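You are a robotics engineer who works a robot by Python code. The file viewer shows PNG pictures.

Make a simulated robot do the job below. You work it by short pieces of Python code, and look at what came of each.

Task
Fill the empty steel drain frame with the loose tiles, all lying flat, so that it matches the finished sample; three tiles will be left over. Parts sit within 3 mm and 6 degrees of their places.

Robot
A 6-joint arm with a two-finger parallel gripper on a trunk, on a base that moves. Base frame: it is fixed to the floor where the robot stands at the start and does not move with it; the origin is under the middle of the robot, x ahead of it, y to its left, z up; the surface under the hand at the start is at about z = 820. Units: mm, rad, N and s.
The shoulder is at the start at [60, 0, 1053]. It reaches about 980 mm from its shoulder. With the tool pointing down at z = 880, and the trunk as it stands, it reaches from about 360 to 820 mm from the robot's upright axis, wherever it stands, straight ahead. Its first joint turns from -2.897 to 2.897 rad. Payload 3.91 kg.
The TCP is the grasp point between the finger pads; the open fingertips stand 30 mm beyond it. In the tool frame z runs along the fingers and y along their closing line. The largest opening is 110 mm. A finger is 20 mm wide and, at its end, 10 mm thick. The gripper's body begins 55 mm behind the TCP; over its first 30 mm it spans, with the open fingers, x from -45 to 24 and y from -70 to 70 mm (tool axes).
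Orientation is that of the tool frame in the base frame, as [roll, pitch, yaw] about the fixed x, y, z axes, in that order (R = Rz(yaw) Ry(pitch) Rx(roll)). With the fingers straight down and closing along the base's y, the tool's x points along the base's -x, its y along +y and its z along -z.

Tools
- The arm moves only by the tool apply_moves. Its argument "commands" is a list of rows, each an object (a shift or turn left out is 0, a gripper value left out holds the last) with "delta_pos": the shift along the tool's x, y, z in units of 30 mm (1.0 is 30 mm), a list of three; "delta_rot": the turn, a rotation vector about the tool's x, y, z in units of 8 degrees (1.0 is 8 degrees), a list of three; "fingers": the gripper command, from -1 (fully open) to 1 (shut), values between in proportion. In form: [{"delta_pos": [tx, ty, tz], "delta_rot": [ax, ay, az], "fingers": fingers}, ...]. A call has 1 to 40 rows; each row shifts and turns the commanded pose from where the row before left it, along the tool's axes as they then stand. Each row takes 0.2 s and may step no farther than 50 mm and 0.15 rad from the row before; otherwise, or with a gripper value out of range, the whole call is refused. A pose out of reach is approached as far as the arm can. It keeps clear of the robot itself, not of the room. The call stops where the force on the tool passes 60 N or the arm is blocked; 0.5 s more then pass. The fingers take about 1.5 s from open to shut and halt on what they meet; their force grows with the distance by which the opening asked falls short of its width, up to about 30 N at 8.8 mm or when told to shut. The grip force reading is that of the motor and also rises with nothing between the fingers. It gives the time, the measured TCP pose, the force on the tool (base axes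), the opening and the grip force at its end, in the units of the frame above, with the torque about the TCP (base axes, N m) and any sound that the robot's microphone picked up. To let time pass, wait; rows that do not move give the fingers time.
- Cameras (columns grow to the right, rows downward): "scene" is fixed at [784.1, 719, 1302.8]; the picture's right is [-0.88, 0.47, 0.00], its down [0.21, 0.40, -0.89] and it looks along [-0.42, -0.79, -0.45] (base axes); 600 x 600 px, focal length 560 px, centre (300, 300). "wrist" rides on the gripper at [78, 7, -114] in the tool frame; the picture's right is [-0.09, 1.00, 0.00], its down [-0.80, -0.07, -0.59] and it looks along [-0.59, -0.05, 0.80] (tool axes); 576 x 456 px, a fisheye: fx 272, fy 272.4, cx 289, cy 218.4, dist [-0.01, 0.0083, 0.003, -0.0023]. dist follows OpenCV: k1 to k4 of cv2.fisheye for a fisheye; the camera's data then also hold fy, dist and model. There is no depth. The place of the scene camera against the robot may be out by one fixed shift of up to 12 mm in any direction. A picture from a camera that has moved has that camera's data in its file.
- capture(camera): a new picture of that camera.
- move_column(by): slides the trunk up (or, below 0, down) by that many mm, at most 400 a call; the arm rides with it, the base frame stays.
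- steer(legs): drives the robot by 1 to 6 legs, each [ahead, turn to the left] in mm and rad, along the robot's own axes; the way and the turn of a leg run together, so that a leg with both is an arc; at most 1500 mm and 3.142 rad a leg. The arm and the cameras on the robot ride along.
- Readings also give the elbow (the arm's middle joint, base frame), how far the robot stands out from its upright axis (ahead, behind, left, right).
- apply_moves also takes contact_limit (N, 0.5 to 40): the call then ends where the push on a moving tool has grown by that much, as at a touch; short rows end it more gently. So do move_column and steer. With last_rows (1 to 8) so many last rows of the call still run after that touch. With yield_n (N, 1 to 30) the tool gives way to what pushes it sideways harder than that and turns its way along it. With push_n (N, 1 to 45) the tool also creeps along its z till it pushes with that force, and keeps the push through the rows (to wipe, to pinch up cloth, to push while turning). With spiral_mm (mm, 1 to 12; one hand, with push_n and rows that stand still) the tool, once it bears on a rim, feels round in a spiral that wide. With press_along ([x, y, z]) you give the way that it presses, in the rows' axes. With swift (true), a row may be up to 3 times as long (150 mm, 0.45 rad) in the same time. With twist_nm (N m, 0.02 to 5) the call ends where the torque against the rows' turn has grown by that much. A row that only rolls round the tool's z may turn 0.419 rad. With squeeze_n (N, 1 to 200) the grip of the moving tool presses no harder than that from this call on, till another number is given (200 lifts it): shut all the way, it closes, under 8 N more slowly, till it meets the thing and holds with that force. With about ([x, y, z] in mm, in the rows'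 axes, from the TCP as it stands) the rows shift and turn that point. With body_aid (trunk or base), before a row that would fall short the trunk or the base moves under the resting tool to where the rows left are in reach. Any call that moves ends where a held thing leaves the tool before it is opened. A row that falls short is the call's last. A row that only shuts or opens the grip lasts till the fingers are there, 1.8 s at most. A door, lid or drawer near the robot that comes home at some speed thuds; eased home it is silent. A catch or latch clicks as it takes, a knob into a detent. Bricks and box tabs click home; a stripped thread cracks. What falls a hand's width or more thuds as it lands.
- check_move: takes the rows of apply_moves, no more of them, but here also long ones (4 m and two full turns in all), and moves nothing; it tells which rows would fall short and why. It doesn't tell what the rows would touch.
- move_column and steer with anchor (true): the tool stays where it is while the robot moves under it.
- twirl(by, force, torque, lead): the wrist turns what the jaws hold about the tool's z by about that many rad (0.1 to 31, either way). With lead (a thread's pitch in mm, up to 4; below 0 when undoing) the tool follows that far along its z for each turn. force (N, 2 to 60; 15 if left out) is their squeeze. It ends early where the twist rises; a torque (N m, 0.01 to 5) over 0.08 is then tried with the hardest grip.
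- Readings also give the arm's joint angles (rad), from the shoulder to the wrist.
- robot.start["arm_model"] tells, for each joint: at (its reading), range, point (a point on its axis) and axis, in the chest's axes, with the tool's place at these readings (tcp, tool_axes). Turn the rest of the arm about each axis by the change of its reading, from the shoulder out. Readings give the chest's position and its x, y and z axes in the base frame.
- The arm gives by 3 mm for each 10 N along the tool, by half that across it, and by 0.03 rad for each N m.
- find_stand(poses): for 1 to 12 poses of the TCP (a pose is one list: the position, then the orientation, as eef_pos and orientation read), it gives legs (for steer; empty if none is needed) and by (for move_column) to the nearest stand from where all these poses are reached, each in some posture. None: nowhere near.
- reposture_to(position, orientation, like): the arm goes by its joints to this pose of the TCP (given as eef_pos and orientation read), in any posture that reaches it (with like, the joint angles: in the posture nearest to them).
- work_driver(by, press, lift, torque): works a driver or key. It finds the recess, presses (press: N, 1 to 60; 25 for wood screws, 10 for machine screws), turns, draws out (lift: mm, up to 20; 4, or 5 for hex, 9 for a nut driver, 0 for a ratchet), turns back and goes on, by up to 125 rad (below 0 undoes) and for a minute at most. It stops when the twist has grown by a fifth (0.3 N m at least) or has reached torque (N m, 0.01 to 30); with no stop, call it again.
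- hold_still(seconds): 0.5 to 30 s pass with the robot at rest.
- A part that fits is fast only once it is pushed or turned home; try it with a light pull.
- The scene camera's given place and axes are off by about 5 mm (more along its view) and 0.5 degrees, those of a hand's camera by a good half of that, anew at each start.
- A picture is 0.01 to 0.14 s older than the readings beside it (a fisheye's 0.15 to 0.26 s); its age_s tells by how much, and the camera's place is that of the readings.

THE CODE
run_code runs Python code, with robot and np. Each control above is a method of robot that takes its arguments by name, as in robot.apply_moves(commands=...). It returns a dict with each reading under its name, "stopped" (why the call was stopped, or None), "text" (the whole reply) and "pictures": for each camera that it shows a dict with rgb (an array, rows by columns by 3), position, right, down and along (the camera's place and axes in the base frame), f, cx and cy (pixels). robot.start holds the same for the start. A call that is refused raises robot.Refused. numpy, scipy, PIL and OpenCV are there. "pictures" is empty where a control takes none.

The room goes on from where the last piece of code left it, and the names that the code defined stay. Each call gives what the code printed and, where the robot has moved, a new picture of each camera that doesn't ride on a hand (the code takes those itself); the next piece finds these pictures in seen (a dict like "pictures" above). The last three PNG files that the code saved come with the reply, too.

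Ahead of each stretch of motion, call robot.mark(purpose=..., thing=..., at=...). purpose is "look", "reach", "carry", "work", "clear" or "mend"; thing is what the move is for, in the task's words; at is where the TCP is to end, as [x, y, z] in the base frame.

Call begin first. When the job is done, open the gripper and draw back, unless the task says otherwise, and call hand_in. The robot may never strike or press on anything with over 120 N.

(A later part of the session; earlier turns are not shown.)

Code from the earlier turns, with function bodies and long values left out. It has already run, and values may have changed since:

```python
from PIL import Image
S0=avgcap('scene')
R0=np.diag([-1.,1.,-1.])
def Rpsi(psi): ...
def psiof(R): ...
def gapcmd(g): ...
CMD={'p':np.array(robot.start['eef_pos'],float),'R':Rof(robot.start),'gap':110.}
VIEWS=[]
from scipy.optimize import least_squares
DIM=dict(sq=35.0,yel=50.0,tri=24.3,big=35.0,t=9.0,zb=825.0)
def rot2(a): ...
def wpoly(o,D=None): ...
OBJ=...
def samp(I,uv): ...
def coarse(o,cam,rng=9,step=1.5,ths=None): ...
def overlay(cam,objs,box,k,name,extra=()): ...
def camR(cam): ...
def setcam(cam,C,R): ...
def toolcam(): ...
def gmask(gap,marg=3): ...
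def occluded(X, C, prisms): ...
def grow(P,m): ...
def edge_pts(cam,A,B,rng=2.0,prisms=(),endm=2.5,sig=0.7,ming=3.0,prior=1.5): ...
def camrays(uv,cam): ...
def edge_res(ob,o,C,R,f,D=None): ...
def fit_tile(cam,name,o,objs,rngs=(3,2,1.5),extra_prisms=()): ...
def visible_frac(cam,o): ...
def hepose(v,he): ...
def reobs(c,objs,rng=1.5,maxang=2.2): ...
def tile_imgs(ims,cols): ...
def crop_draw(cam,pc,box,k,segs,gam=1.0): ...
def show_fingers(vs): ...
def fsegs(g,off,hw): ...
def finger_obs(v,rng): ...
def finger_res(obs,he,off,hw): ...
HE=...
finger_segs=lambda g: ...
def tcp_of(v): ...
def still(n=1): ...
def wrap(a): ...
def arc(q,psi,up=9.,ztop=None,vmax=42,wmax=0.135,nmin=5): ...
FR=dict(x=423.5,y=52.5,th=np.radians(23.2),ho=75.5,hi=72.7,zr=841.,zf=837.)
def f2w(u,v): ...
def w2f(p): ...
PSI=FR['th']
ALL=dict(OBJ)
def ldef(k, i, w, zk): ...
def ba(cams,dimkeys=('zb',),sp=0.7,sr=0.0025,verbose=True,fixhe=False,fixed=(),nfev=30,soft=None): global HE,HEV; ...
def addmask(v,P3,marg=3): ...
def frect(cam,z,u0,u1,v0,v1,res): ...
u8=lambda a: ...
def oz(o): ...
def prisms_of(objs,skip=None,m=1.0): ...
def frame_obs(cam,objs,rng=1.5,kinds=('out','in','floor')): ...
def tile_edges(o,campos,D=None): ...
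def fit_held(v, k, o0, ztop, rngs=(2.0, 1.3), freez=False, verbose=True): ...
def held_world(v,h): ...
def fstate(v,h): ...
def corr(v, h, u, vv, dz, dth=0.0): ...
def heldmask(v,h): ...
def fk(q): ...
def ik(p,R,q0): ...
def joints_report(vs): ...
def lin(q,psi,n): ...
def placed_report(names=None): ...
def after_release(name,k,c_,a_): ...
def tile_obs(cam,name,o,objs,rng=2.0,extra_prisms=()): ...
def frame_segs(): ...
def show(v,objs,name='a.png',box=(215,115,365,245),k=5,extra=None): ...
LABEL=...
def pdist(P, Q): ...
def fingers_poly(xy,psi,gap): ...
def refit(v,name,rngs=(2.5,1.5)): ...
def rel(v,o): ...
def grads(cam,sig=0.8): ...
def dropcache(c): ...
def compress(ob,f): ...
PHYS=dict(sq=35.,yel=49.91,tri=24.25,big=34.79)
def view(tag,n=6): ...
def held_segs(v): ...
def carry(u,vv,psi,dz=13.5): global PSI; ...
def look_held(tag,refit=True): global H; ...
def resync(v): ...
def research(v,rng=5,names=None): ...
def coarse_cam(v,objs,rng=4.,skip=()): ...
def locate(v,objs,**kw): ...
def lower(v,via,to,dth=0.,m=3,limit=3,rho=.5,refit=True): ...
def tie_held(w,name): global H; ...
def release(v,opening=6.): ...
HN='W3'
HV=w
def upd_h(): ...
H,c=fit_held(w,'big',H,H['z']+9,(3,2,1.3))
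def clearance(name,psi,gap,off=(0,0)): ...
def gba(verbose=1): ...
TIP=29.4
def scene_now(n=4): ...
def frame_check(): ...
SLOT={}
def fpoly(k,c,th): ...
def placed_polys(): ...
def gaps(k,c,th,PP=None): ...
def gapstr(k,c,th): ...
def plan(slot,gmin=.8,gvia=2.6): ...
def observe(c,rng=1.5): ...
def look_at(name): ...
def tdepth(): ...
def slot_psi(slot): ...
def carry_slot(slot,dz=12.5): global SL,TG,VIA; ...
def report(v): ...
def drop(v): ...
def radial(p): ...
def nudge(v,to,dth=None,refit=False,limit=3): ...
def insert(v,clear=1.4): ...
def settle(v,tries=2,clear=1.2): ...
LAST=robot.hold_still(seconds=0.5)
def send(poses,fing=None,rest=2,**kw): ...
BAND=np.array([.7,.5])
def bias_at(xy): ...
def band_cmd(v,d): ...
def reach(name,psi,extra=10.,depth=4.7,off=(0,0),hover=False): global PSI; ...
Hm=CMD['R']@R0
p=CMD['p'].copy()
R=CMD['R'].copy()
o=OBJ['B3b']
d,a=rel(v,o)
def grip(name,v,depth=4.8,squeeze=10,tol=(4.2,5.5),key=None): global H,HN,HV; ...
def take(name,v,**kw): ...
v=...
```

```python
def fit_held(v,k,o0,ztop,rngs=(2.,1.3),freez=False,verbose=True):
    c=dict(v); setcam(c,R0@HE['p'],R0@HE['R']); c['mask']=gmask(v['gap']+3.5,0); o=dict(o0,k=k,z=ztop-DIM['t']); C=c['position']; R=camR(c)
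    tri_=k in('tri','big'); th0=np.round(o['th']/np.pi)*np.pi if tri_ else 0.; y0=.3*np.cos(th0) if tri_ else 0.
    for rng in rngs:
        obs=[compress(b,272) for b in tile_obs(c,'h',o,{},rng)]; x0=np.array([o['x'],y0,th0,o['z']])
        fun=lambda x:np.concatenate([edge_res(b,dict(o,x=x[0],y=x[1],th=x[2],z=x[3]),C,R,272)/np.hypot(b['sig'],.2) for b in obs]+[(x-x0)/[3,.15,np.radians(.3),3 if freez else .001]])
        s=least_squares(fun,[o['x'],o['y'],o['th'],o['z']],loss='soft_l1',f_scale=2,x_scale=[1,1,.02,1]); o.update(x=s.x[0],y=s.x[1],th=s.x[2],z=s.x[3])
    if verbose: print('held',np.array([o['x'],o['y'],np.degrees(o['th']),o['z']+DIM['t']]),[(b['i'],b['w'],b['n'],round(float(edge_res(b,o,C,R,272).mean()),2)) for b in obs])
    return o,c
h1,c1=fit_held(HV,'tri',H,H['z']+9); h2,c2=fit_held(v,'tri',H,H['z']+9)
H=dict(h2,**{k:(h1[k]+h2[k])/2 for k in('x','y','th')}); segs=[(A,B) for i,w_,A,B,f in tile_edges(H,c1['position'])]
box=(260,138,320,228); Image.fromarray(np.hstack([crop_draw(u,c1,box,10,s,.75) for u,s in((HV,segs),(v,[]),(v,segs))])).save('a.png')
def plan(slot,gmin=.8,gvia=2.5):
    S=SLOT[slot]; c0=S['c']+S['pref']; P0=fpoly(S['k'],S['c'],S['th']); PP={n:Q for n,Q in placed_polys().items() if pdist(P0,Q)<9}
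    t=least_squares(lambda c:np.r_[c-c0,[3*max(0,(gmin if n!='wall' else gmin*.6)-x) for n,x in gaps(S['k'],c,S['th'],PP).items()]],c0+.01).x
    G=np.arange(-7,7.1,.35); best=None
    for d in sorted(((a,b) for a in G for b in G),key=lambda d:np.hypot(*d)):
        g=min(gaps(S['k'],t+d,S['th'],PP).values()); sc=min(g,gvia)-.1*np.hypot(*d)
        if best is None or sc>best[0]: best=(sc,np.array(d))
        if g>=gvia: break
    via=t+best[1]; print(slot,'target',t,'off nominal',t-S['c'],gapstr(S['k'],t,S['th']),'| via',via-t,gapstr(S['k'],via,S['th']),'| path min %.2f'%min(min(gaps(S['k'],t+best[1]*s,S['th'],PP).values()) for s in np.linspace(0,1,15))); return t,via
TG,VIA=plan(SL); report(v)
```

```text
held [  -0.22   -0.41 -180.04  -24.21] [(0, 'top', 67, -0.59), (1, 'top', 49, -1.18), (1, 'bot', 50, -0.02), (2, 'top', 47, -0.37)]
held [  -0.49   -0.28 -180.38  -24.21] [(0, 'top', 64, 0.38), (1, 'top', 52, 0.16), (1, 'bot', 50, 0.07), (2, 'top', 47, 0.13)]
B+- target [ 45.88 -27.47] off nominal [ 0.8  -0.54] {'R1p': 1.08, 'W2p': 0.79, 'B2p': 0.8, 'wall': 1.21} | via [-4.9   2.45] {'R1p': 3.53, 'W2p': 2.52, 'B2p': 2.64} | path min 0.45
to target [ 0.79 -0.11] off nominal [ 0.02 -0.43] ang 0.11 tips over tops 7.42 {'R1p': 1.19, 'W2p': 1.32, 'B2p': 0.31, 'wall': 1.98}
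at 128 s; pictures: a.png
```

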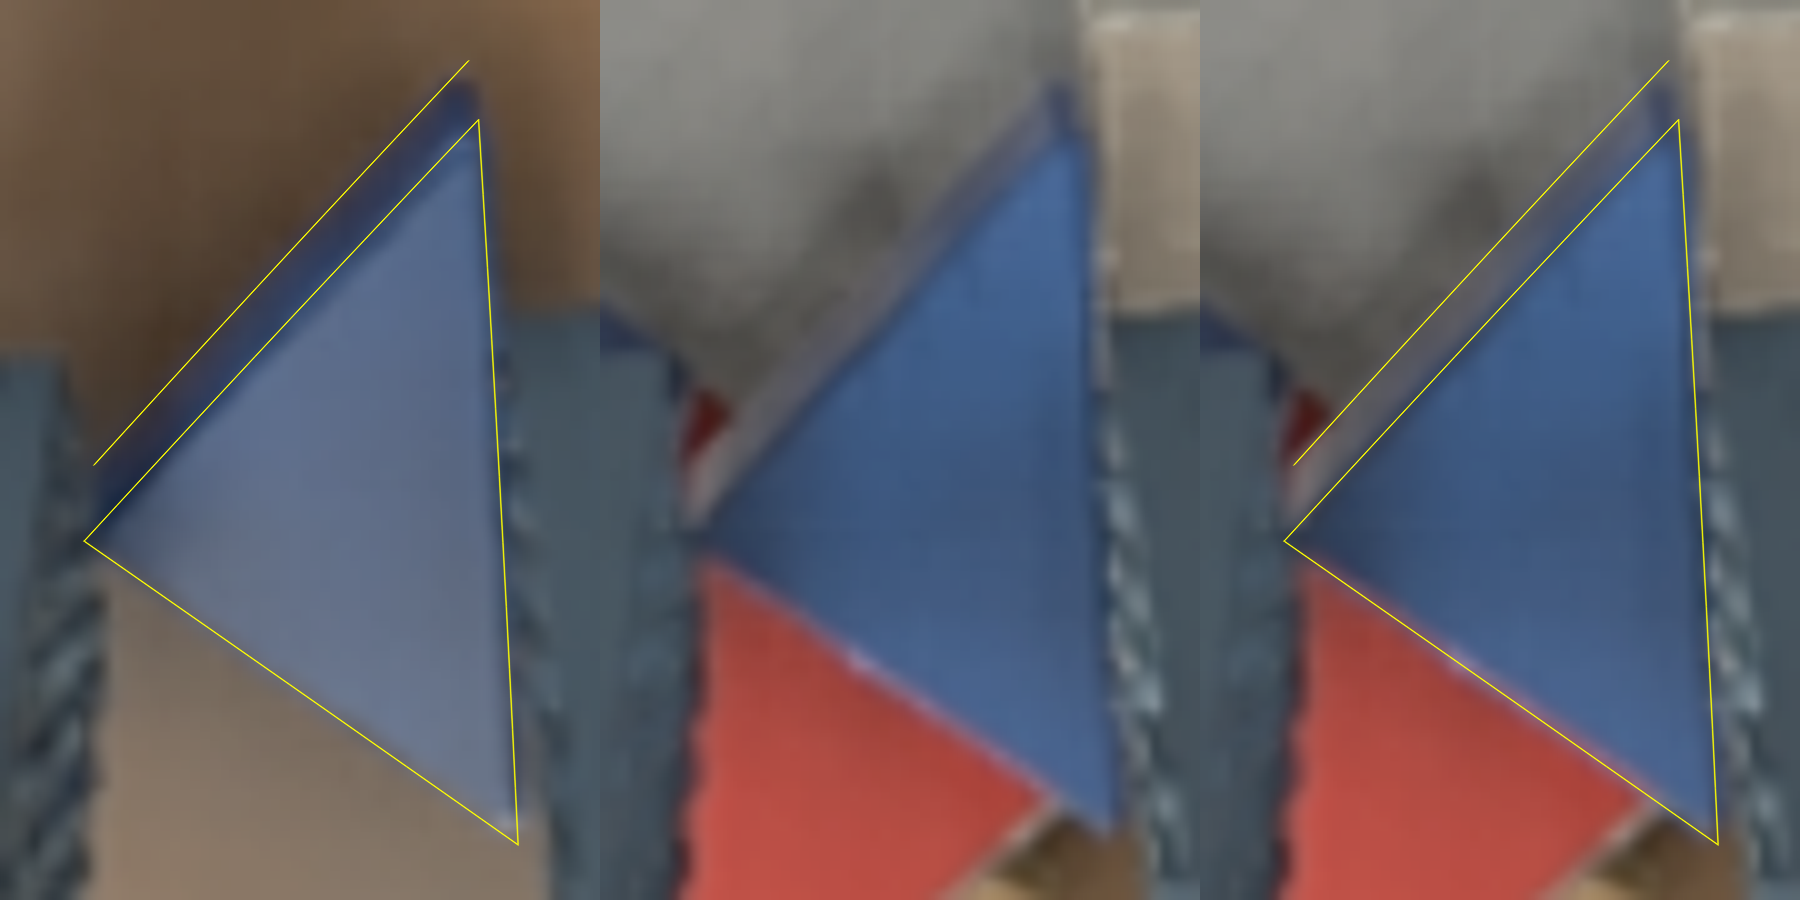

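```python
def insert(v,clear=1.1):
    S=SLOT[SL]; dz=tdepth()+clear; D=TG-VIA; L=np.linalg.norm(D); Q=radial(CMD['p']); lag=rot2(-FR['th'])@Q@(BAND*np.tanh(Q.T@rot2(FR['th'])@D/1.5))
    P0=fpoly(S['k'],S['c'],S['th']); PP={n:q for n,q in placed_polys().items() if pdist(P0,q)<9}; W=[]
    if L>.3:
        n=np.array([-D[1],D[0]])/L
        for s in(.4,.72,.92):
            c=VIA+D*s; k=max(np.arange(-1,1.01,.1),key=lambda k:min(gaps(S['k'],c+n*k,S['th'],PP).values())-.1*abs(k)); W.append(c+n*k+lag)
        W.append(TG+lag)
    e=(tcp_of(v)[0]-CMD['p']-bias_at(0))*[.55,.55,.3]; q1,psi=corr(v,H,VIA[0],VIA[1],dz-.4); q1=q1+e; p=CMD['p'].copy(); R=Rpsi(psi)
    P=[(np.r_[q1[:2],p[2]+(q1[2]-p[2])*s],R) for s in(.25,.6,.87,1.)]+[(corr(v,H,c[0],c[1],dz-.4)[0]+e,R) for c in W]
    send(P,contact_limit=2.5)
    v=look_held(HN+' in',False); show(v,OBJ,extra=held_segs(v)); report(v); return v
TG,VIA=plan(SL,gvia=2.1)
v=insert(v); v,ok=settle(v)
if ok: Image.open('a.png').save('c.png'); v=drop(v)
```

```text
B+- target [ 45.88 -27.47] off nominal [ 0.8  -0.54] {'R1p': 1.08, 'W2p': 0.79, 'B2p': 0.8, 'wall': 1.21} | via [-4.2  2.1] {'R1p': 3.18, 'W2p': 2.27, 'B2p': 2.29} | path min 0.50
t 130.6 n 10 pos [478.1, 46.7, 874.7] err [ 0.06 -1.94  0.92] rot err(mrad) [-6.3  -0.77  6.71] F [0.0, -0.1, -0.4] gap 23.4 8.6 stopped None
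B3 in tcp [479.26  46.72 875.13] | -cmd [ 1.22 -1.92  1.35] [-8.18 -1.24  3.14] | dl [ 0.92  0.03  0.66 -3.4   2.07 -0.53] n 29 med 0.67
held [  -0.34   -0.26 -180.2   -24.21] [(0, 'top', 64, 0.16), (1, 'top', 52, -0.49), (1, 'bot', 49, 0.15), (2, 'top', 47, 0.02)]
STATE u,v,dz,ang [ 46.81 -27.95   7.17   0.05]
to target [-0.93  0.48] off nominal [ 1.74 -1.02] ang 0.05 tips over tops 1.98 {'R1p': 0.61, 'W2p': 0.5, 'B2p': 1.74, 'wall': 0.27}
settled True
t 131.2 n 1 pos [478.2, 46.7, 874.5] err [ 0.16 -1.94  0.72] rot err(mrad) [-6.3  -0.77  6.71] F [-0.9, 0.0, 0.3] gap 29.5 0.1 stopped None
B3p [ 47.14 -27.95] 0.26 sd [4.04 9.15 0.5 ]
[(1, 'top', 50, -0.43), (1, 'bot', 39, 0.06)]
rms 1.13 med 0.54 5988 it 15 HE [-0.03 -1.88  2.9   4.48 -1.1   3.12] sd [0. 0. 0. 0. 0. 0.] [  78.2     6.85 -110.05]
{'zb': (830.65, 0.12), 'ho': (75.24, 0.03), 'hi': (72.17, 0.04), 'zr': (839.67, 0.12), 'zf': (834.86, 0.12)} F [424.75  53.16  23.56]
R1p [ 54.68 -54.63] 0.03 sd [0.12 0.12 0.09]
R2p [54.5  54.45] 0.04 sd [0.12 0.12 0.07]
R3p [-54.38  54.37] 0.16 sd [0.12 0.12 0.08]
R4p [-53.79 -53.07] -0.16 sd [0.12 0.12 0.09]
W1p [ -0.1  -54.91] -0.22 sd [0.13 0.13 0.13]
W3p [-0.05 54.49] -0.01 sd [0.12 0.12 0.06]
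W2p [54.56 -0.43] 0.16 sd [0.12 0.12 0.07]
W4p [-54.56   0.44] 0.02 sd [0.12 0.13 0.09]
B2p [ 27.75 -44.79] -0.21 sd [0.15 0.15 0.32]
B5p [-44.66  26.52] 1.16 sd [0.15 0.14 0.28]
B3p [ 47.13 -27.96] 0.26 sd [4.04 9.15 0.5 ]
LIES off nominal [ 2.06 -1.03] to target [-1.25  0.49]
at 131 s; pictures: scene, c.png, a.png
```

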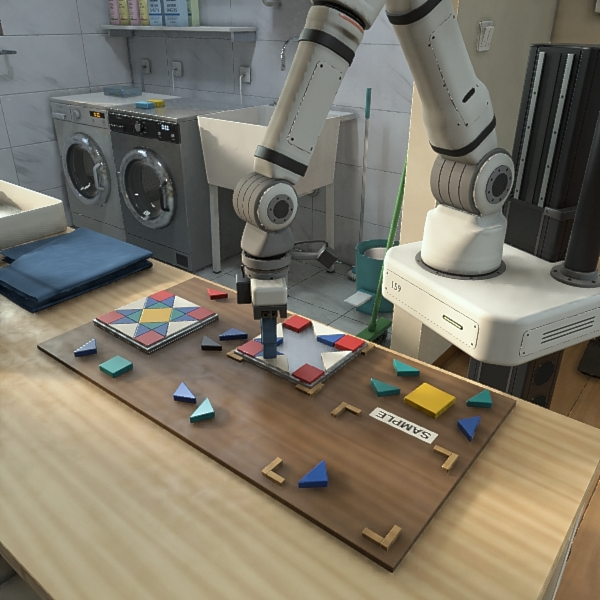

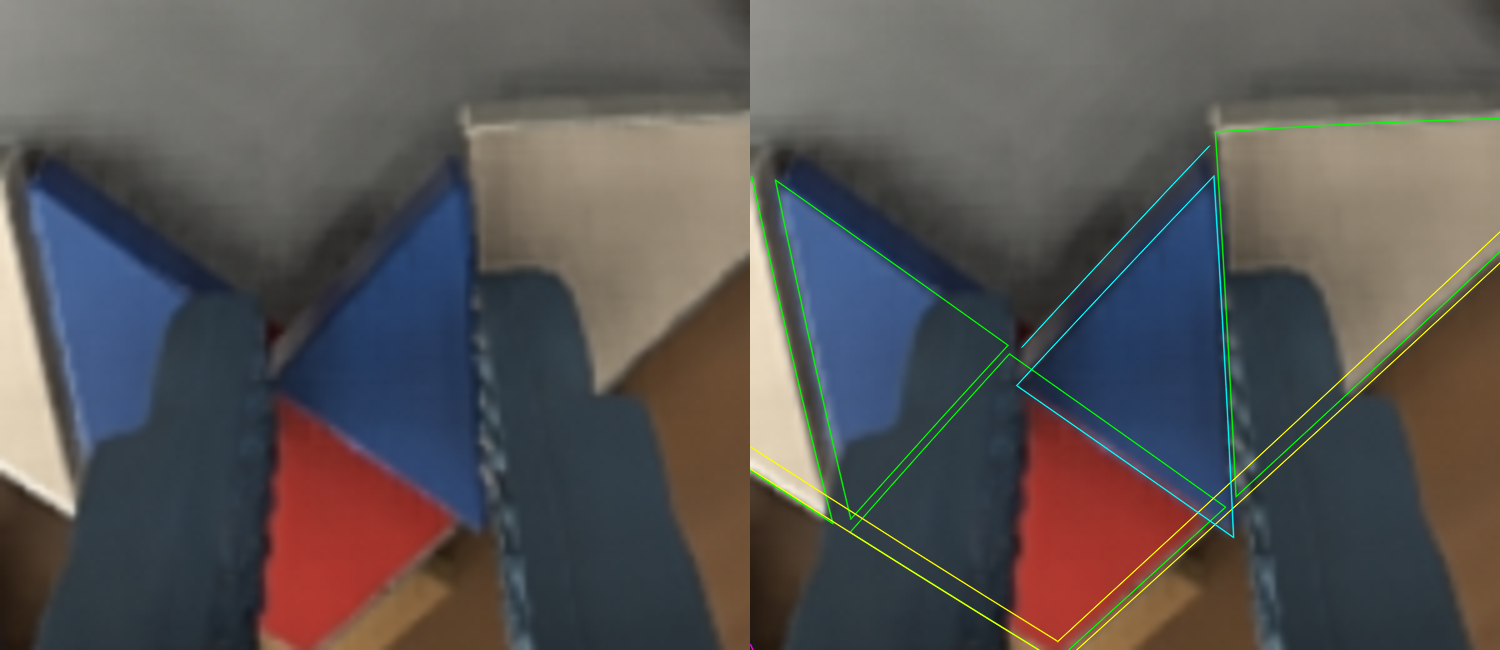

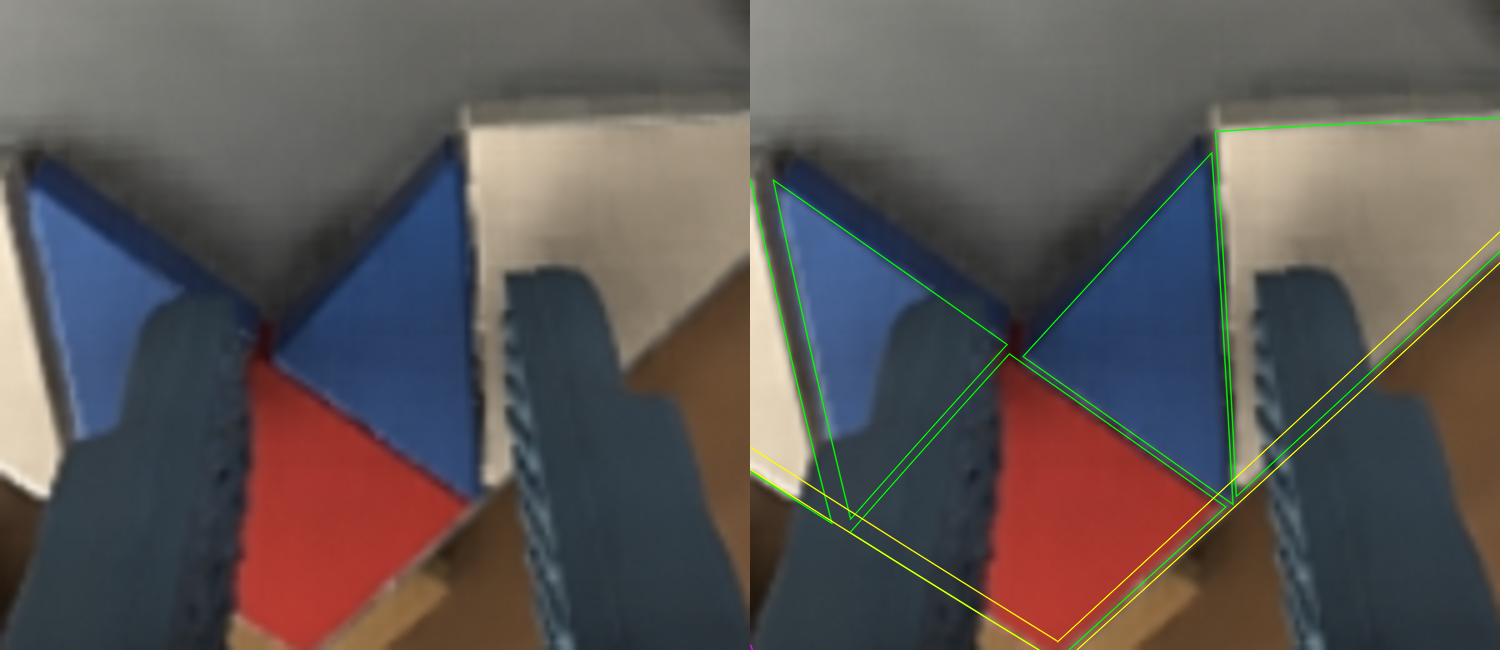

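```python
BAND=np.array([.25,.2])
def gba(verbose=1):
    soft={}
    for n,o in ALL.items():
        if 'prior' in o: p=f2w(*o['prior'][:2]); o.update(x=float(p[0]),y=float(p[1]),th=o['prior'][2]+FR['th']); soft[n]=(.7,.7,.02)
    ba(VIEWS+[S0],('ho','hi','zr','zf','zb'),sp=1.0,verbose=verbose,fixhe=True,soft=soft)
ALL['B3p']['prior']=(46.8,-27.95,SLOT['B+-']['th'])
def after_release(name,k,c_,a_):
    o=dict(k=k,x=float(c_[0]),y=float(c_[1]),th=float(a_),zk='zf'); n=name+'p'; o['prior']=tuple(w2f(c_))+(float(a_-FR['th']),)
    v=view(name+' set'); locate(v,OBJ,verbose=False); OBJ[n]=ALL[n]=o; v['objs']=dict(OBJ)
    for rng in(2.5,1.5): observe(v,rng); gba(0)
    print([(b['i'],b['w'],b['n'],round(float(b['res'].mean()),2)) for b in v['obs'] if b['name']==n]); return v
def placed_report(names=None):
    sl={S.get('tile'):s for s,S in SLOT.items()}
    print(' | '.join('%s %s %.1f'%(n,np.round(w2f([o['x'],o['y']])-(SLOT[sl[n]]['c'] if n in sl else 0),1),np.degrees((o['th']-FR['th']+np.pi/8)%(np.pi/4)-np.pi/8)) for n,o in OBJ.items() if n.endswith('p') and (not names or n in names)))
def release(v,opening=6.):
    c_,a_=held_world(v,H); robot.mark(purpose='clear',thing=LABEL[HN[0]],at=CMD['p'].round().tolist())
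    send(still(1),gapcmd(DIM[H['k']]+opening)); SLOT[SL]['tile']=HN+'p'
    w=after_release(HN,H['k'],c_,a_); placed_report(); show(w,OBJ); return w
_look_held=look_held
def look_held(tag,refit=True):
    global H
    h0=dict(H); v=_look_held(tag,refit)
    if refit and np.hypot(H['x']-h0['x'],H['y']-h0['y'])<.8: H=dict(H,**{k:(H[k]+h0[k])/2 for k in('x','y','th')})
    return v
v=reach('B1',wrap(OBJ['B1']['th']-np.pi))
d,a=rel(v,OBJ['B1'])
if 2.5<d[2]+TIP<7 and abs(d[1])<3.5:
    if take('B1',v): v=carry_slot('A-+')
```

```text
clearance [(10.8, 'block3'), (15.6, 'Xk')] bias [ 1.12 -1.95  0.31]
t 133.5 n 11 pos [502.3, -43.6, 863.8] err [ 1.27 -2.11 -0.24] rot err(mrad) [ 2.14 -1.78  5.54] F [-0.4, 0.7, -0.1] gap 33.6 0.0 stopped None
B1 at tcp [502.23 -43.95 864.68] | -cmd [ 1.2  -2.46  0.64] [-0.73 -3.77  3.43] | dl [ 0.81  0.27 -0.11 -2.28 -1.24 -1.27] n 35 med 0.75
tile in hand frame [-0.3   0.44] true depth 4.39 ang 179.77
true depth 4.39
t 134.7 n 1 pos [502.7, -43.6, 863.9] err [ 1.67 -2.11 -0.14] rot err(mrad) [ 0.56 -0.19  5.54] F [0.0, 1.1, 0.1] gap 23.7 7.8 stopped None
B1 grip tcp [502.58 -43.61 864.75] | -cmd [ 1.55 -2.12  0.71] [-1.19 -3.57  3.82] | dl [ 0.67  0.63 -0.24 -2.55 -1.53 -0.74] n 32 med 0.63
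held [ -0.53  -0.16 180.08 -25.08] [(0, 'top', 67, 0.77), (1, 'top', 52, 0.12), (1, 'bot', 49, 0.07), (2, 'top', 47, 0.24)]
depth tied 4.92 tcp-cmd [ 1.54 -2.09  0.7 ] dl [ 0.67  0.65 -0.24 -2.52 -1.4  -0.55]
held ok True true depth 4.32
A-+ target [-27.43  45.87] off nominal [-0.5  0.8] {'R3p': 0.83, 'W3p': 1.03, 'B5p': 2.02, 'wall': 1.21} | via [ 2.45 -4.55] {'R3p': 3.28, 'W3p': 2.51, 'B5p': 2.67} | path min 0.83
psi -21.53293994027972
t 137.0 n 11 pos [385.2, 79.7, 881.3] err [ 0.46 -3.29  0.19] rot err(mrad) [ 0.96 -4.67  6.23] F [-0.1, 0.1, 0.4] gap 23.5 8.1 stopped None
B1 over tcp [384.81  80.41 881.52] | -cmd [ 0.07 -2.58  0.41] [-1.7  -6.58  6.76] | dl [-0.16 -0.19 -0.7  -0.77 -1.5  -0.03] n 29 med 0.64
held [ -0.75  -0.05 180.16 -25.08] [(0, 'top', 67, 0.13), (1, 'top', 52, -0.05), (1, 'bot', 45, -0.06), (2, 'top', 47, -0.09)]
STATE u,v,dz,ang [-26.04  41.28  12.52   0.47]
at 137 s; pictures: scene, b.png, a.png
```

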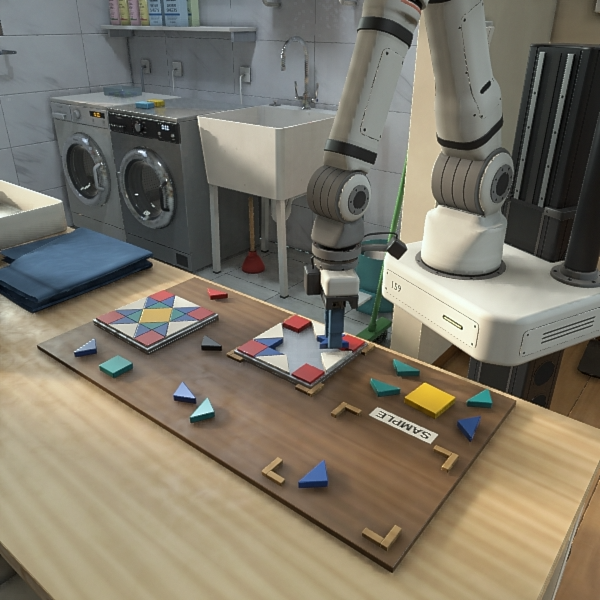

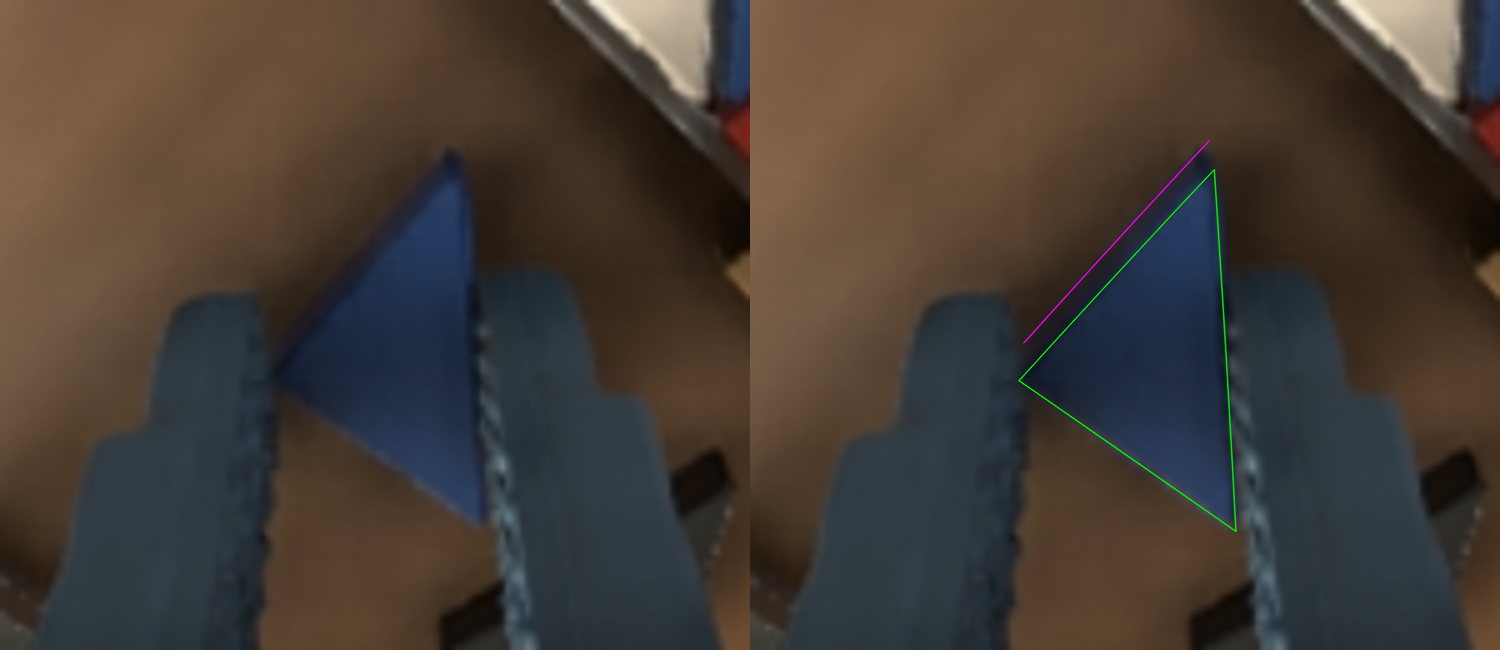

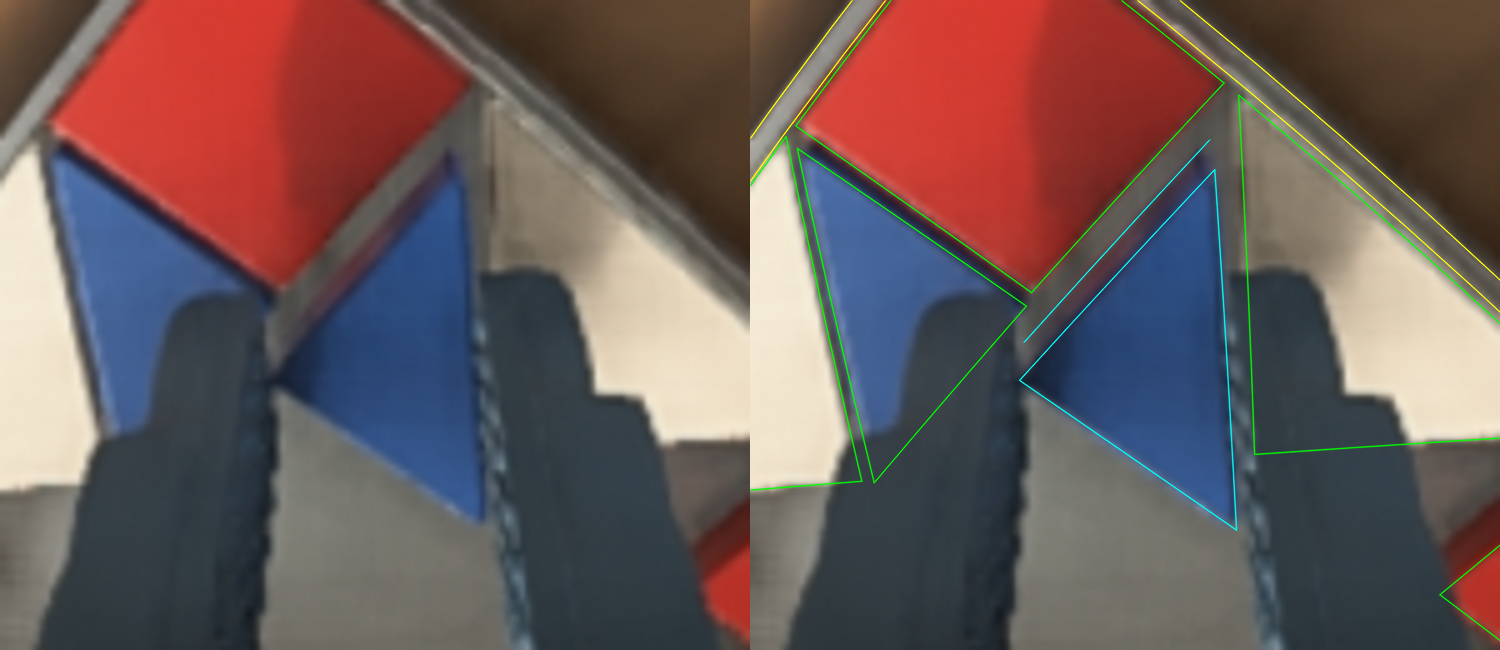

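```python
v=insert(v); v,ok=settle(v)
if ok: Image.open('a.png').save('c.png'); v=drop(v)
```

```text
t 139.2 n 10 pos [382.9, 83.3, 875.3] err [ 2.15 -3.25  1.69] rot err(mrad) [ 0.92 -4.68  4.73] F [-0.3, 0.1, -0.1] gap 23.5 7.9 stopped None
B1 in tcp [382.94  83.81 874.45] | -cmd [ 2.19 -2.74  0.84] [-0.21 -6.76  4.84] | dl [-0.22 -0.88 -0.63  0.61 -1.78 -0.87] n 24 med 0.57
held [ -0.59   0.03 180.13 -25.08] [(0, 'top', 67, 0.06), (1, 'top', 52, -0.28), (1, 'bot', 41, -0.07), (2, 'top', 47, -0.18)]
STATE u,v,dz,ang [-26.27  45.09   5.43  -0.09]
to target [-1.15  0.78] off nominal [0.65 0.02] ang -0.09 tips over tops 1.11 {'R3p': 1.99, 'W3p': 0.73, 'B5p': 1.28, 'wall': 1.98}
t 140.2 n 4 pos [380.2, 85.0, 874.4] err [ 0.44 -1.72  0.79] rot err(mrad) [ 0.92 -4.68  5.73] F [-0.5, 0.6, 0.5] gap 23.5 7.8 stopped None
B1 in tcp [381.48  84.23 875.24] | -cmd [ 1.73 -2.49  1.63] [-0.1  -7.19  4.93] | dl [ 0.67 -1.19 -0.47 -0.76 -1.75  0.81] n 24 med 0.51
held [ -1.01  -0.15 180.08 -25.09] [(0, 'top', 65, 0.24), (1, 'top', 52, -0.94), (1, 'bot', 50, 0.23), (2, 'top', 47, -0.02)]
STATE u,v,dz,ang [-27.46  46.04   6.24  -0.1 ]
to target [ 0.03 -0.17] off nominal [-0.53  0.97] ang -0.10 tips over tops 1.93 {'R3p': 0.8, 'W3p': 0.9, 'B5p': 2.23, 'wall': 1.03}
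settled True
t 140.8 n 1 pos [380.3, 85.0, 874.2] err [ 0.54 -1.72  0.59] rot err(mrad) [ 0.92 -4.68  5.73] F [-0.2, -0.3, -0.1] gap 29.6 0.1 stopped None
[(1, 'top', 38, -0.02), (2, 'top', 46, -0.01)]
R1p [ 54.7 -54.6] 0.0 | R2p [54.5 54.5] 0.1 | R3p [-54.4  54.4] 0.1 | R4p [-53.8 -53.1] -0.1 | W1p [ -0.1 -54.8] -0.0 | W3p [-0.1 54.5] -0.0 | W2p [54.5 -0.4] 0.2 | W4p [-54.7   0.3] 0.3 | B2p [0.8 0.4] -0.6 | B5p [ 0.5 -0.4] 0.7 | B3p [ 1.8 -1. ] 0.3 | B1p [-0.5  1.2] -0.8
LIES off nominal [-0.47  1.2 ] to target [-0.03 -0.4 ]
at 141 s; pictures: scene, c.png, a.png
```

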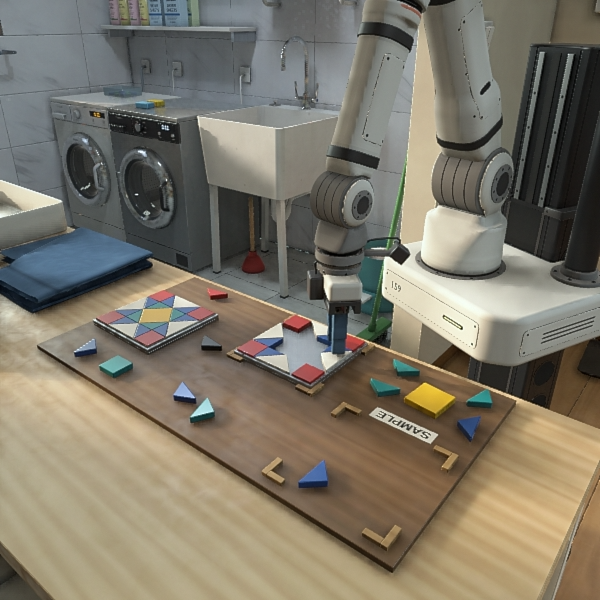

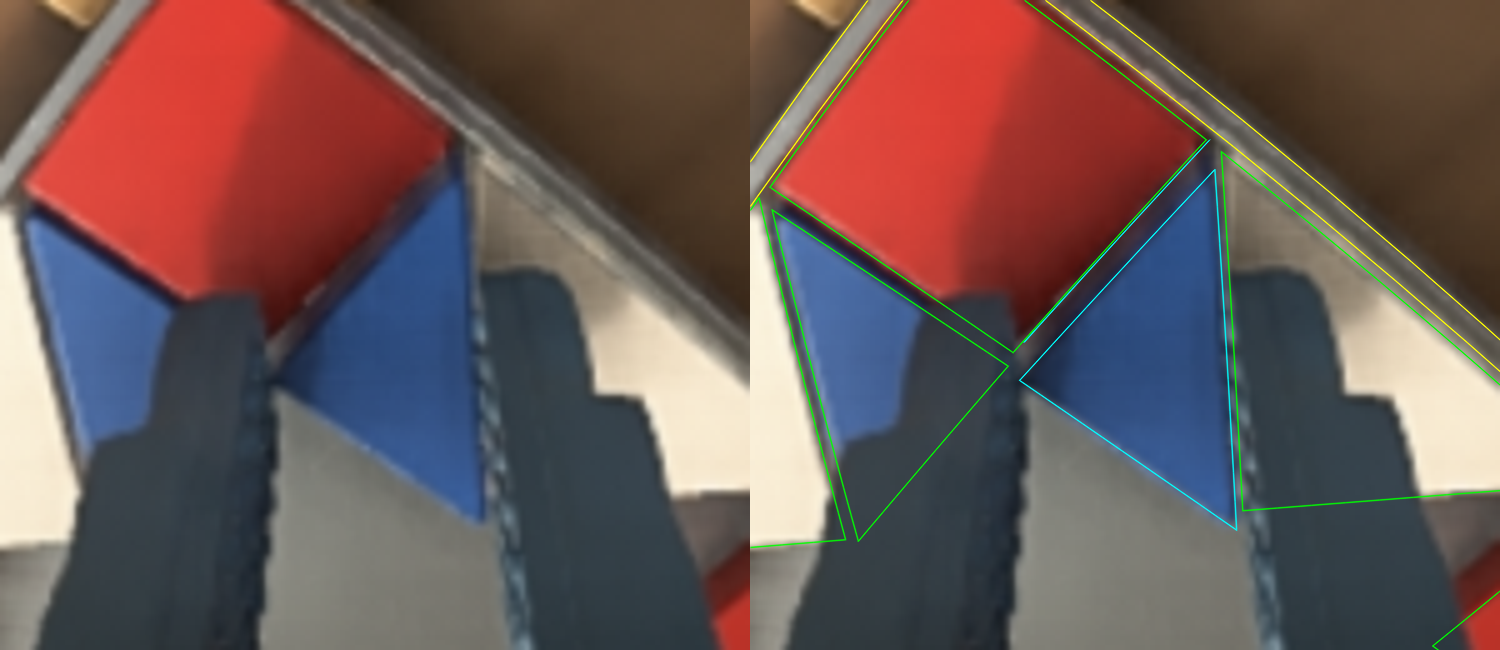

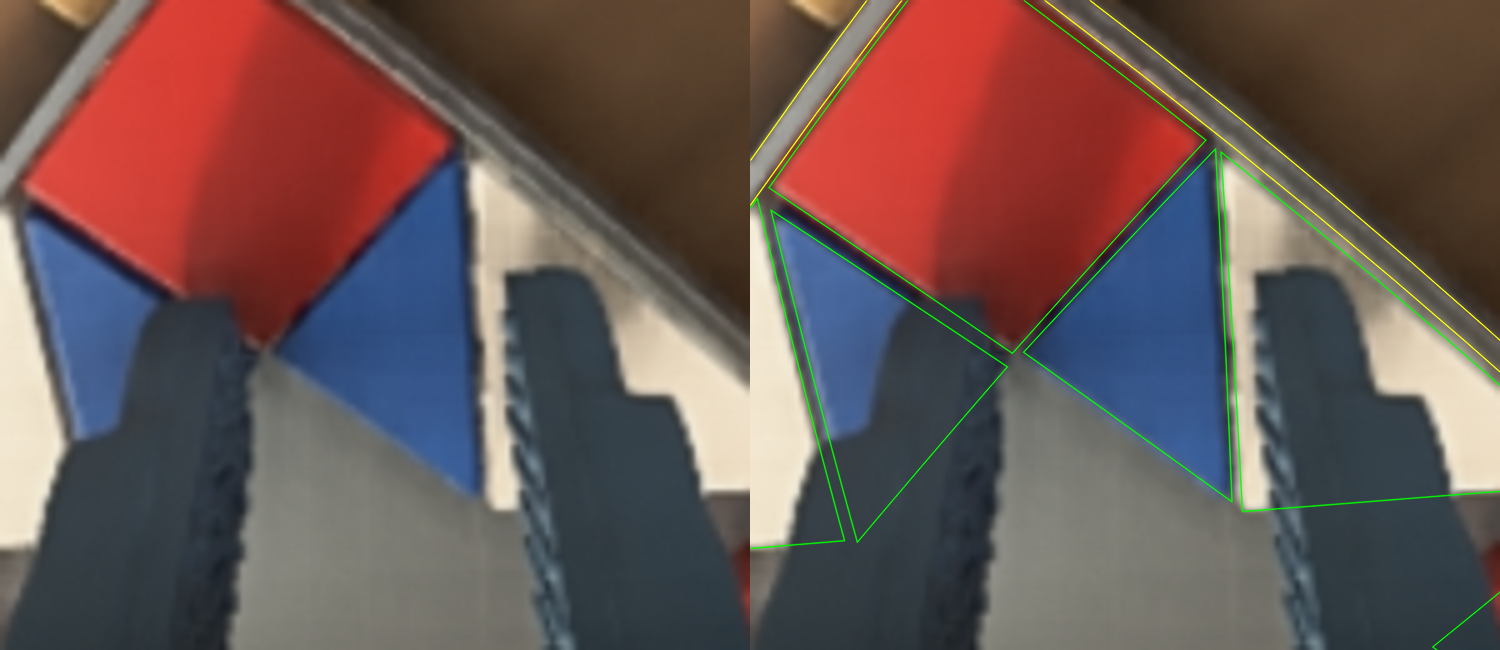

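```python
import inspect
print(CMD['p'],np.degrees(PSI))
for k,o in OBJ.items():
    if not k.endswith('p'): print(k,o['k'],round(o['x'],1),round(o['y'],1),round(np.degrees(o['th']),1))
```

```text
[379.76  86.72 873.61] -21.53293994027972
Y yel 331.3 250.2 17.1
B4 tri 628.3 81.0 274.7
B6 tri 537.7 306.6 21.5
B7 tri 325.7 314.9 212.8
B8 tri 718.5 -102.8 38.5
T1 tri 320.6 174.2 288.6
T2 tri 376.0 200.6 299.2
T3 tri 267.7 287.5 9.2
T4 tri 610.3 132.3 40.6
Xr tri 480.0 -193.5 303.1
Xk tri 551.8 -28.3 285.6
Xt sq 693.6 -33.7 24.4
at 141 s; pictures: none, as the robot has not moved
```

```python
v=reach('B7',wrap(OBJ['B7']['th']-np.pi))
d,a=rel(v,OBJ['B7'])
if 2.5<d[2]+TIP<7 and abs(d[1])<3.5:
    if take('B7',v): v=carry_slot('B--'); report(v)
```

```text
clearance [(8.6, 'Y'), (36.4, 'T3')] bias [ 1.23 -2.11  0.58]
t 144.3 n 17 pos [324.7, 312.2, 864.5] err [ 0.24 -4.78  0.69] rot err(mrad) [-6.37 -4.12  2.7 ] F [0.1, -0.1, 0.7] gap 33.5 0.0 stopped None
B7 at tcp [326.31 313.85 863.29] | -cmd [ 1.85 -3.13 -0.52] [-10.81  -2.22  -2.85] | dl [ 0.33  0.77 -0.48 -3.33  1.27 -4.04] n 29 med 0.75
tile in hand frame [0.38 1.39] true depth 5.55 ang 179.85
true depth 5.55
t 146.3 n 4 pos [326.1, 315.0, 865.7] err [ 1.64 -1.98  1.14] rot err(mrad) [-7.46 -2.45  2.71] F [-0.6, -0.7, -0.5] gap 23.6 6.4 stopped None
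B7 grip tcp [326.49 315.05 864.72] | -cmd [ 2.02 -1.94  0.16] [-10.3   -3.89   0.86] | dl [ 1.75  1.64 -0.58 -4.72 -0.37 -0.83] n 25 med 0.57
held [ -1.25  -0.12 180.02 -25.08] [(0, 'top', 66, 0.48), (1, 'top', 52, 0.48), (1, 'bot', 50, -0.04), (2, 'top', 48, 0.05)]
depth tied 4.92 tcp-cmd [ 1.93 -2.04  0.22] dl [ 1.66  1.43 -0.55 -4.17 -0.61 -0.19]
held ok True true depth 4.32
B-- target [-45.51 -26.32] off nominal [-0.43  0.61] {'R4p': 0.64, 'W4p': 0.74, 'B5p': 3.2, 'wall': 1.58} | via [4.55 2.1 ] {'R4p': 2.75, 'W4p': 2.5, 'B5p': 2.67} | path min 0.64
psi 68.52478329064908
t 149.5 n 15 pos [397.4, 16.7, 883.1] err [ 1.48 -1.31  2.11] rot err(mrad) [-0.02 -2.78  1.61] F [-0.9, -0.7, -0.8] gap 23.8 8.7 stopped None
B7 over tcp [397.83  16.74 882.8 ] | -cmd [ 1.91 -1.27  1.81] [ 1.37 -0.94  3.4 ] | dl [-0.06  1.05 -0.53  1.87  0.    0.76] n 25 med 0.50
held [ -1.02  -0.16 180.13 -25.08] [(0, 'top', 67, -0.04), (1, 'top', 51, -0.94), (1, 'bot', 50, 0.09), (2, 'top', 47, -0.1)]
STATE u,v,dz,ang [-39.76 -23.46  13.89   0.32]
to target [-5.66 -2.79] off nominal [5.22 3.4 ] ang 0.26 tips over tops 9.57 {'R4p': 3.34, 'W4p': 2.89, 'B5p': 2.87}
at 149 s; pictures: scene, b.png, a.png
```

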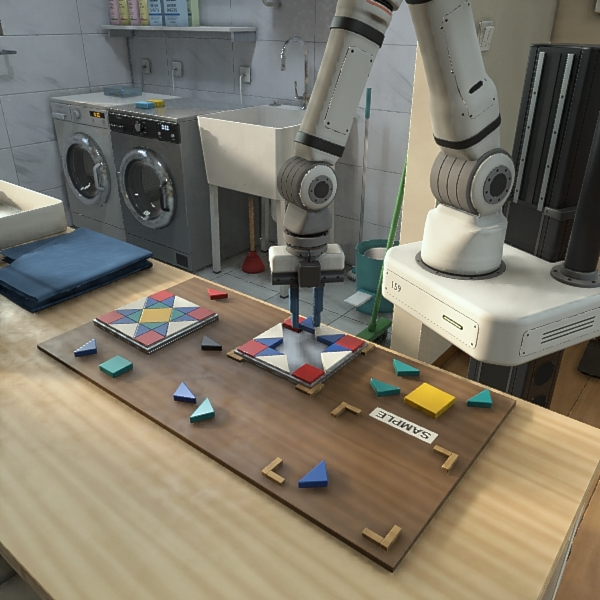

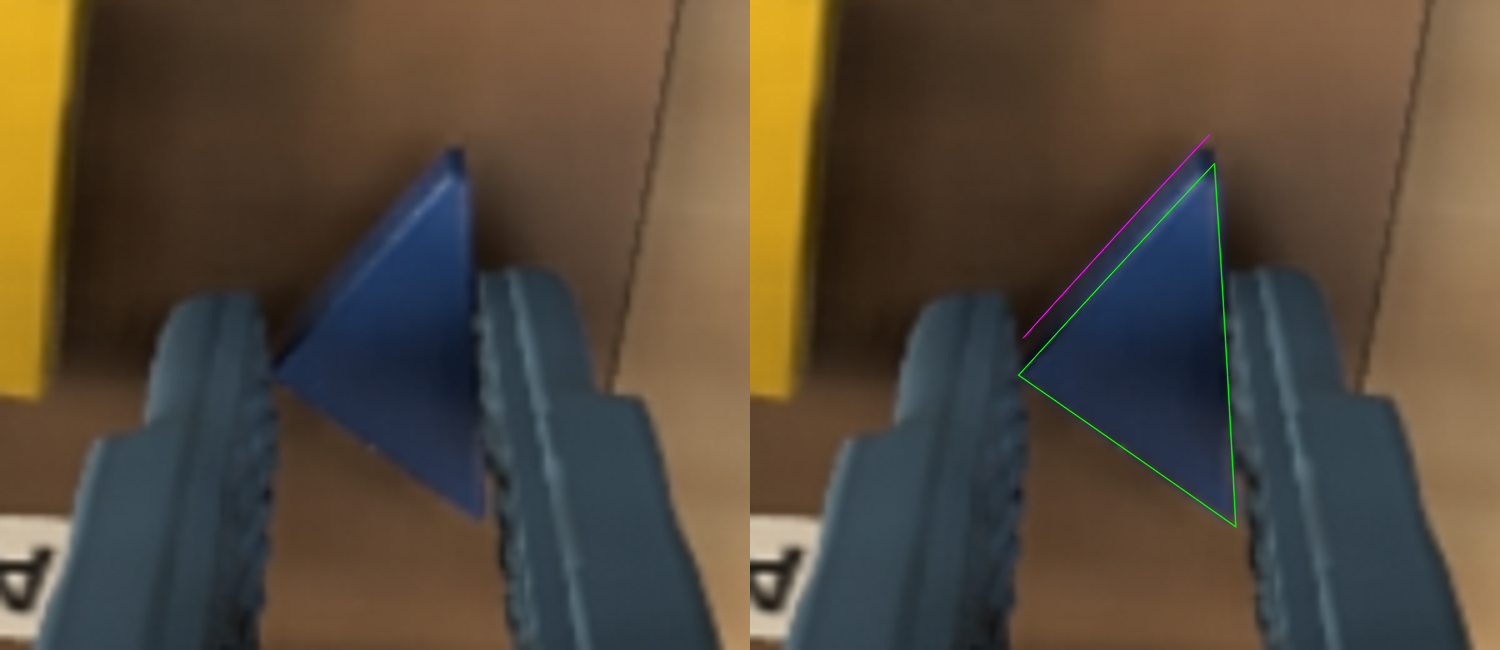

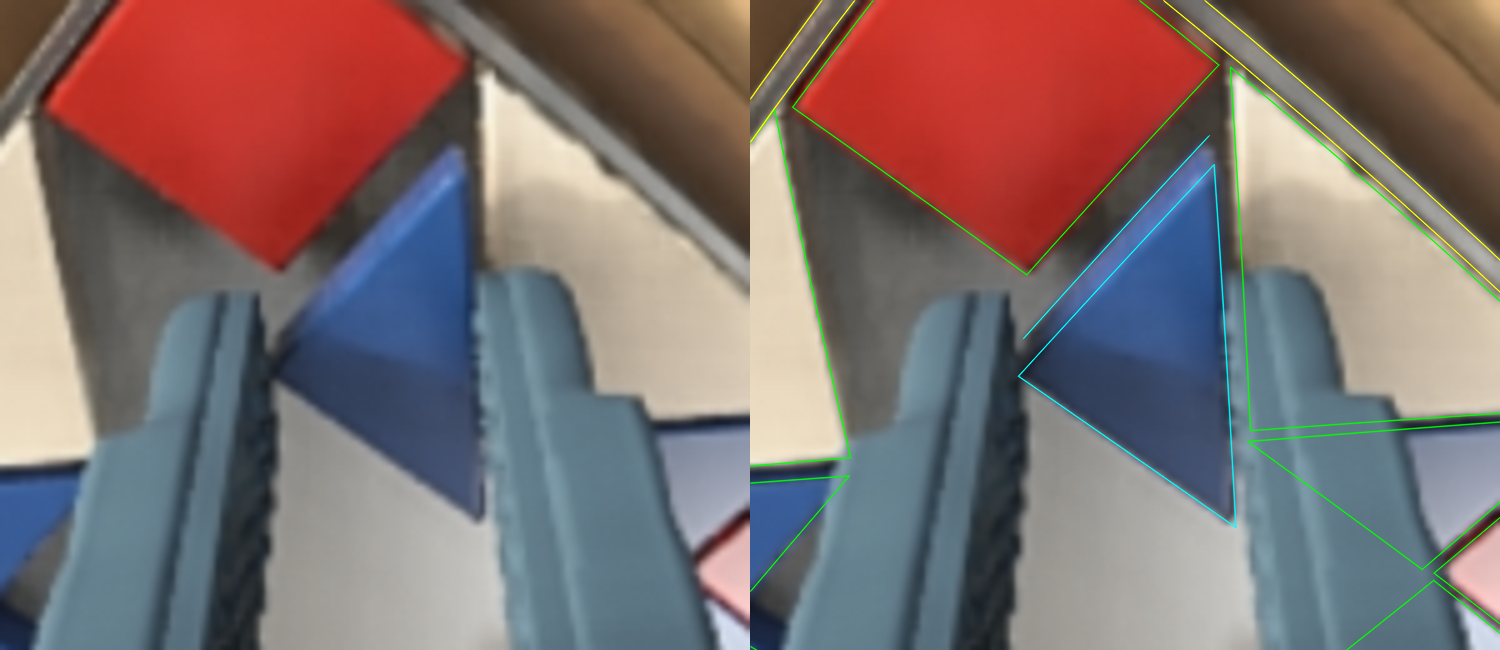

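```python
Image.fromarray(robot.start['pictures']['scene']['rgb']).save('s0.png')
v=insert(v); v,ok=settle(v)
if ok: Image.open('a.png').save('c.png'); v=drop(v)
```

```text
t 151.6 n 10 pos [393.1, 11.3, 874.8] err [ 1.16 -2.16  2.29] rot err(mrad) [-0.02 -2.78  6.22] F [-0.3, 0.2, -0.6] gap 23.8 8.0 stopped None
B7 in tcp [393.25  11.6  874.15] | -cmd [ 1.3  -1.87  1.64] [ 0.12 -1.32  7.26] | dl [ 0.06  1.06 -0.71  0.99 -0.38  1.61] n 23 med 0.47
held [ -0.68   0.15 179.93 -25.08] [(0, 'top', 67, 0.07), (1, 'top', 43, -0.26), (1, 'bot', 50, -0.08), (2, 'top', 47, -0.14)]
STATE u,v,dz,ang [-46.18 -26.45   5.37   0.22]
to target [0.67 0.13] off nominal [-1.11  0.48] ang 0.22 tips over tops 1.05 {'R4p': 0.43, 'W4p': 0.45, 'B5p': 3.58, 'wall': 0.94}
settled True
t 152.2 n 1 pos [393.2, 11.3, 874.6] err [ 1.26 -2.16  2.09] rot err(mrad) [-0.02 -2.78  6.22] F [-0.5, 0.3, 0.1] gap 29.3 0.1 stopped None
[(0, 'top', 66, 0.53), (2, 'top', 46, 0.02)]
R1p [ 54.7 -54.6] 0.0 | R2p [54.5 54.5] 0.1 | R3p [-54.4  54.4] 0.1 | R4p [-53.8 -53.1] -0.1 | W1p [ -0.2 -54.8] -0.0 | W3p [-0.1 54.5] -0.0 | W2p [54.5 -0.4] 0.2 | W4p [-54.7   0.3] 0.2 | B2p [0.8 0.4] -0.6 | B5p [ 0.5 -0.4] 0.7 | B3p [ 1.8 -1. ] 0.3 | B1p [-0.5  1.2] -0.8 | B7p [-0.3  0.6] 0.3
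LIES off nominal [-0.34  0.63] to target [-0.09 -0.02]
at 152 s; pictures: scene, s0.png, c.png, a.png
```

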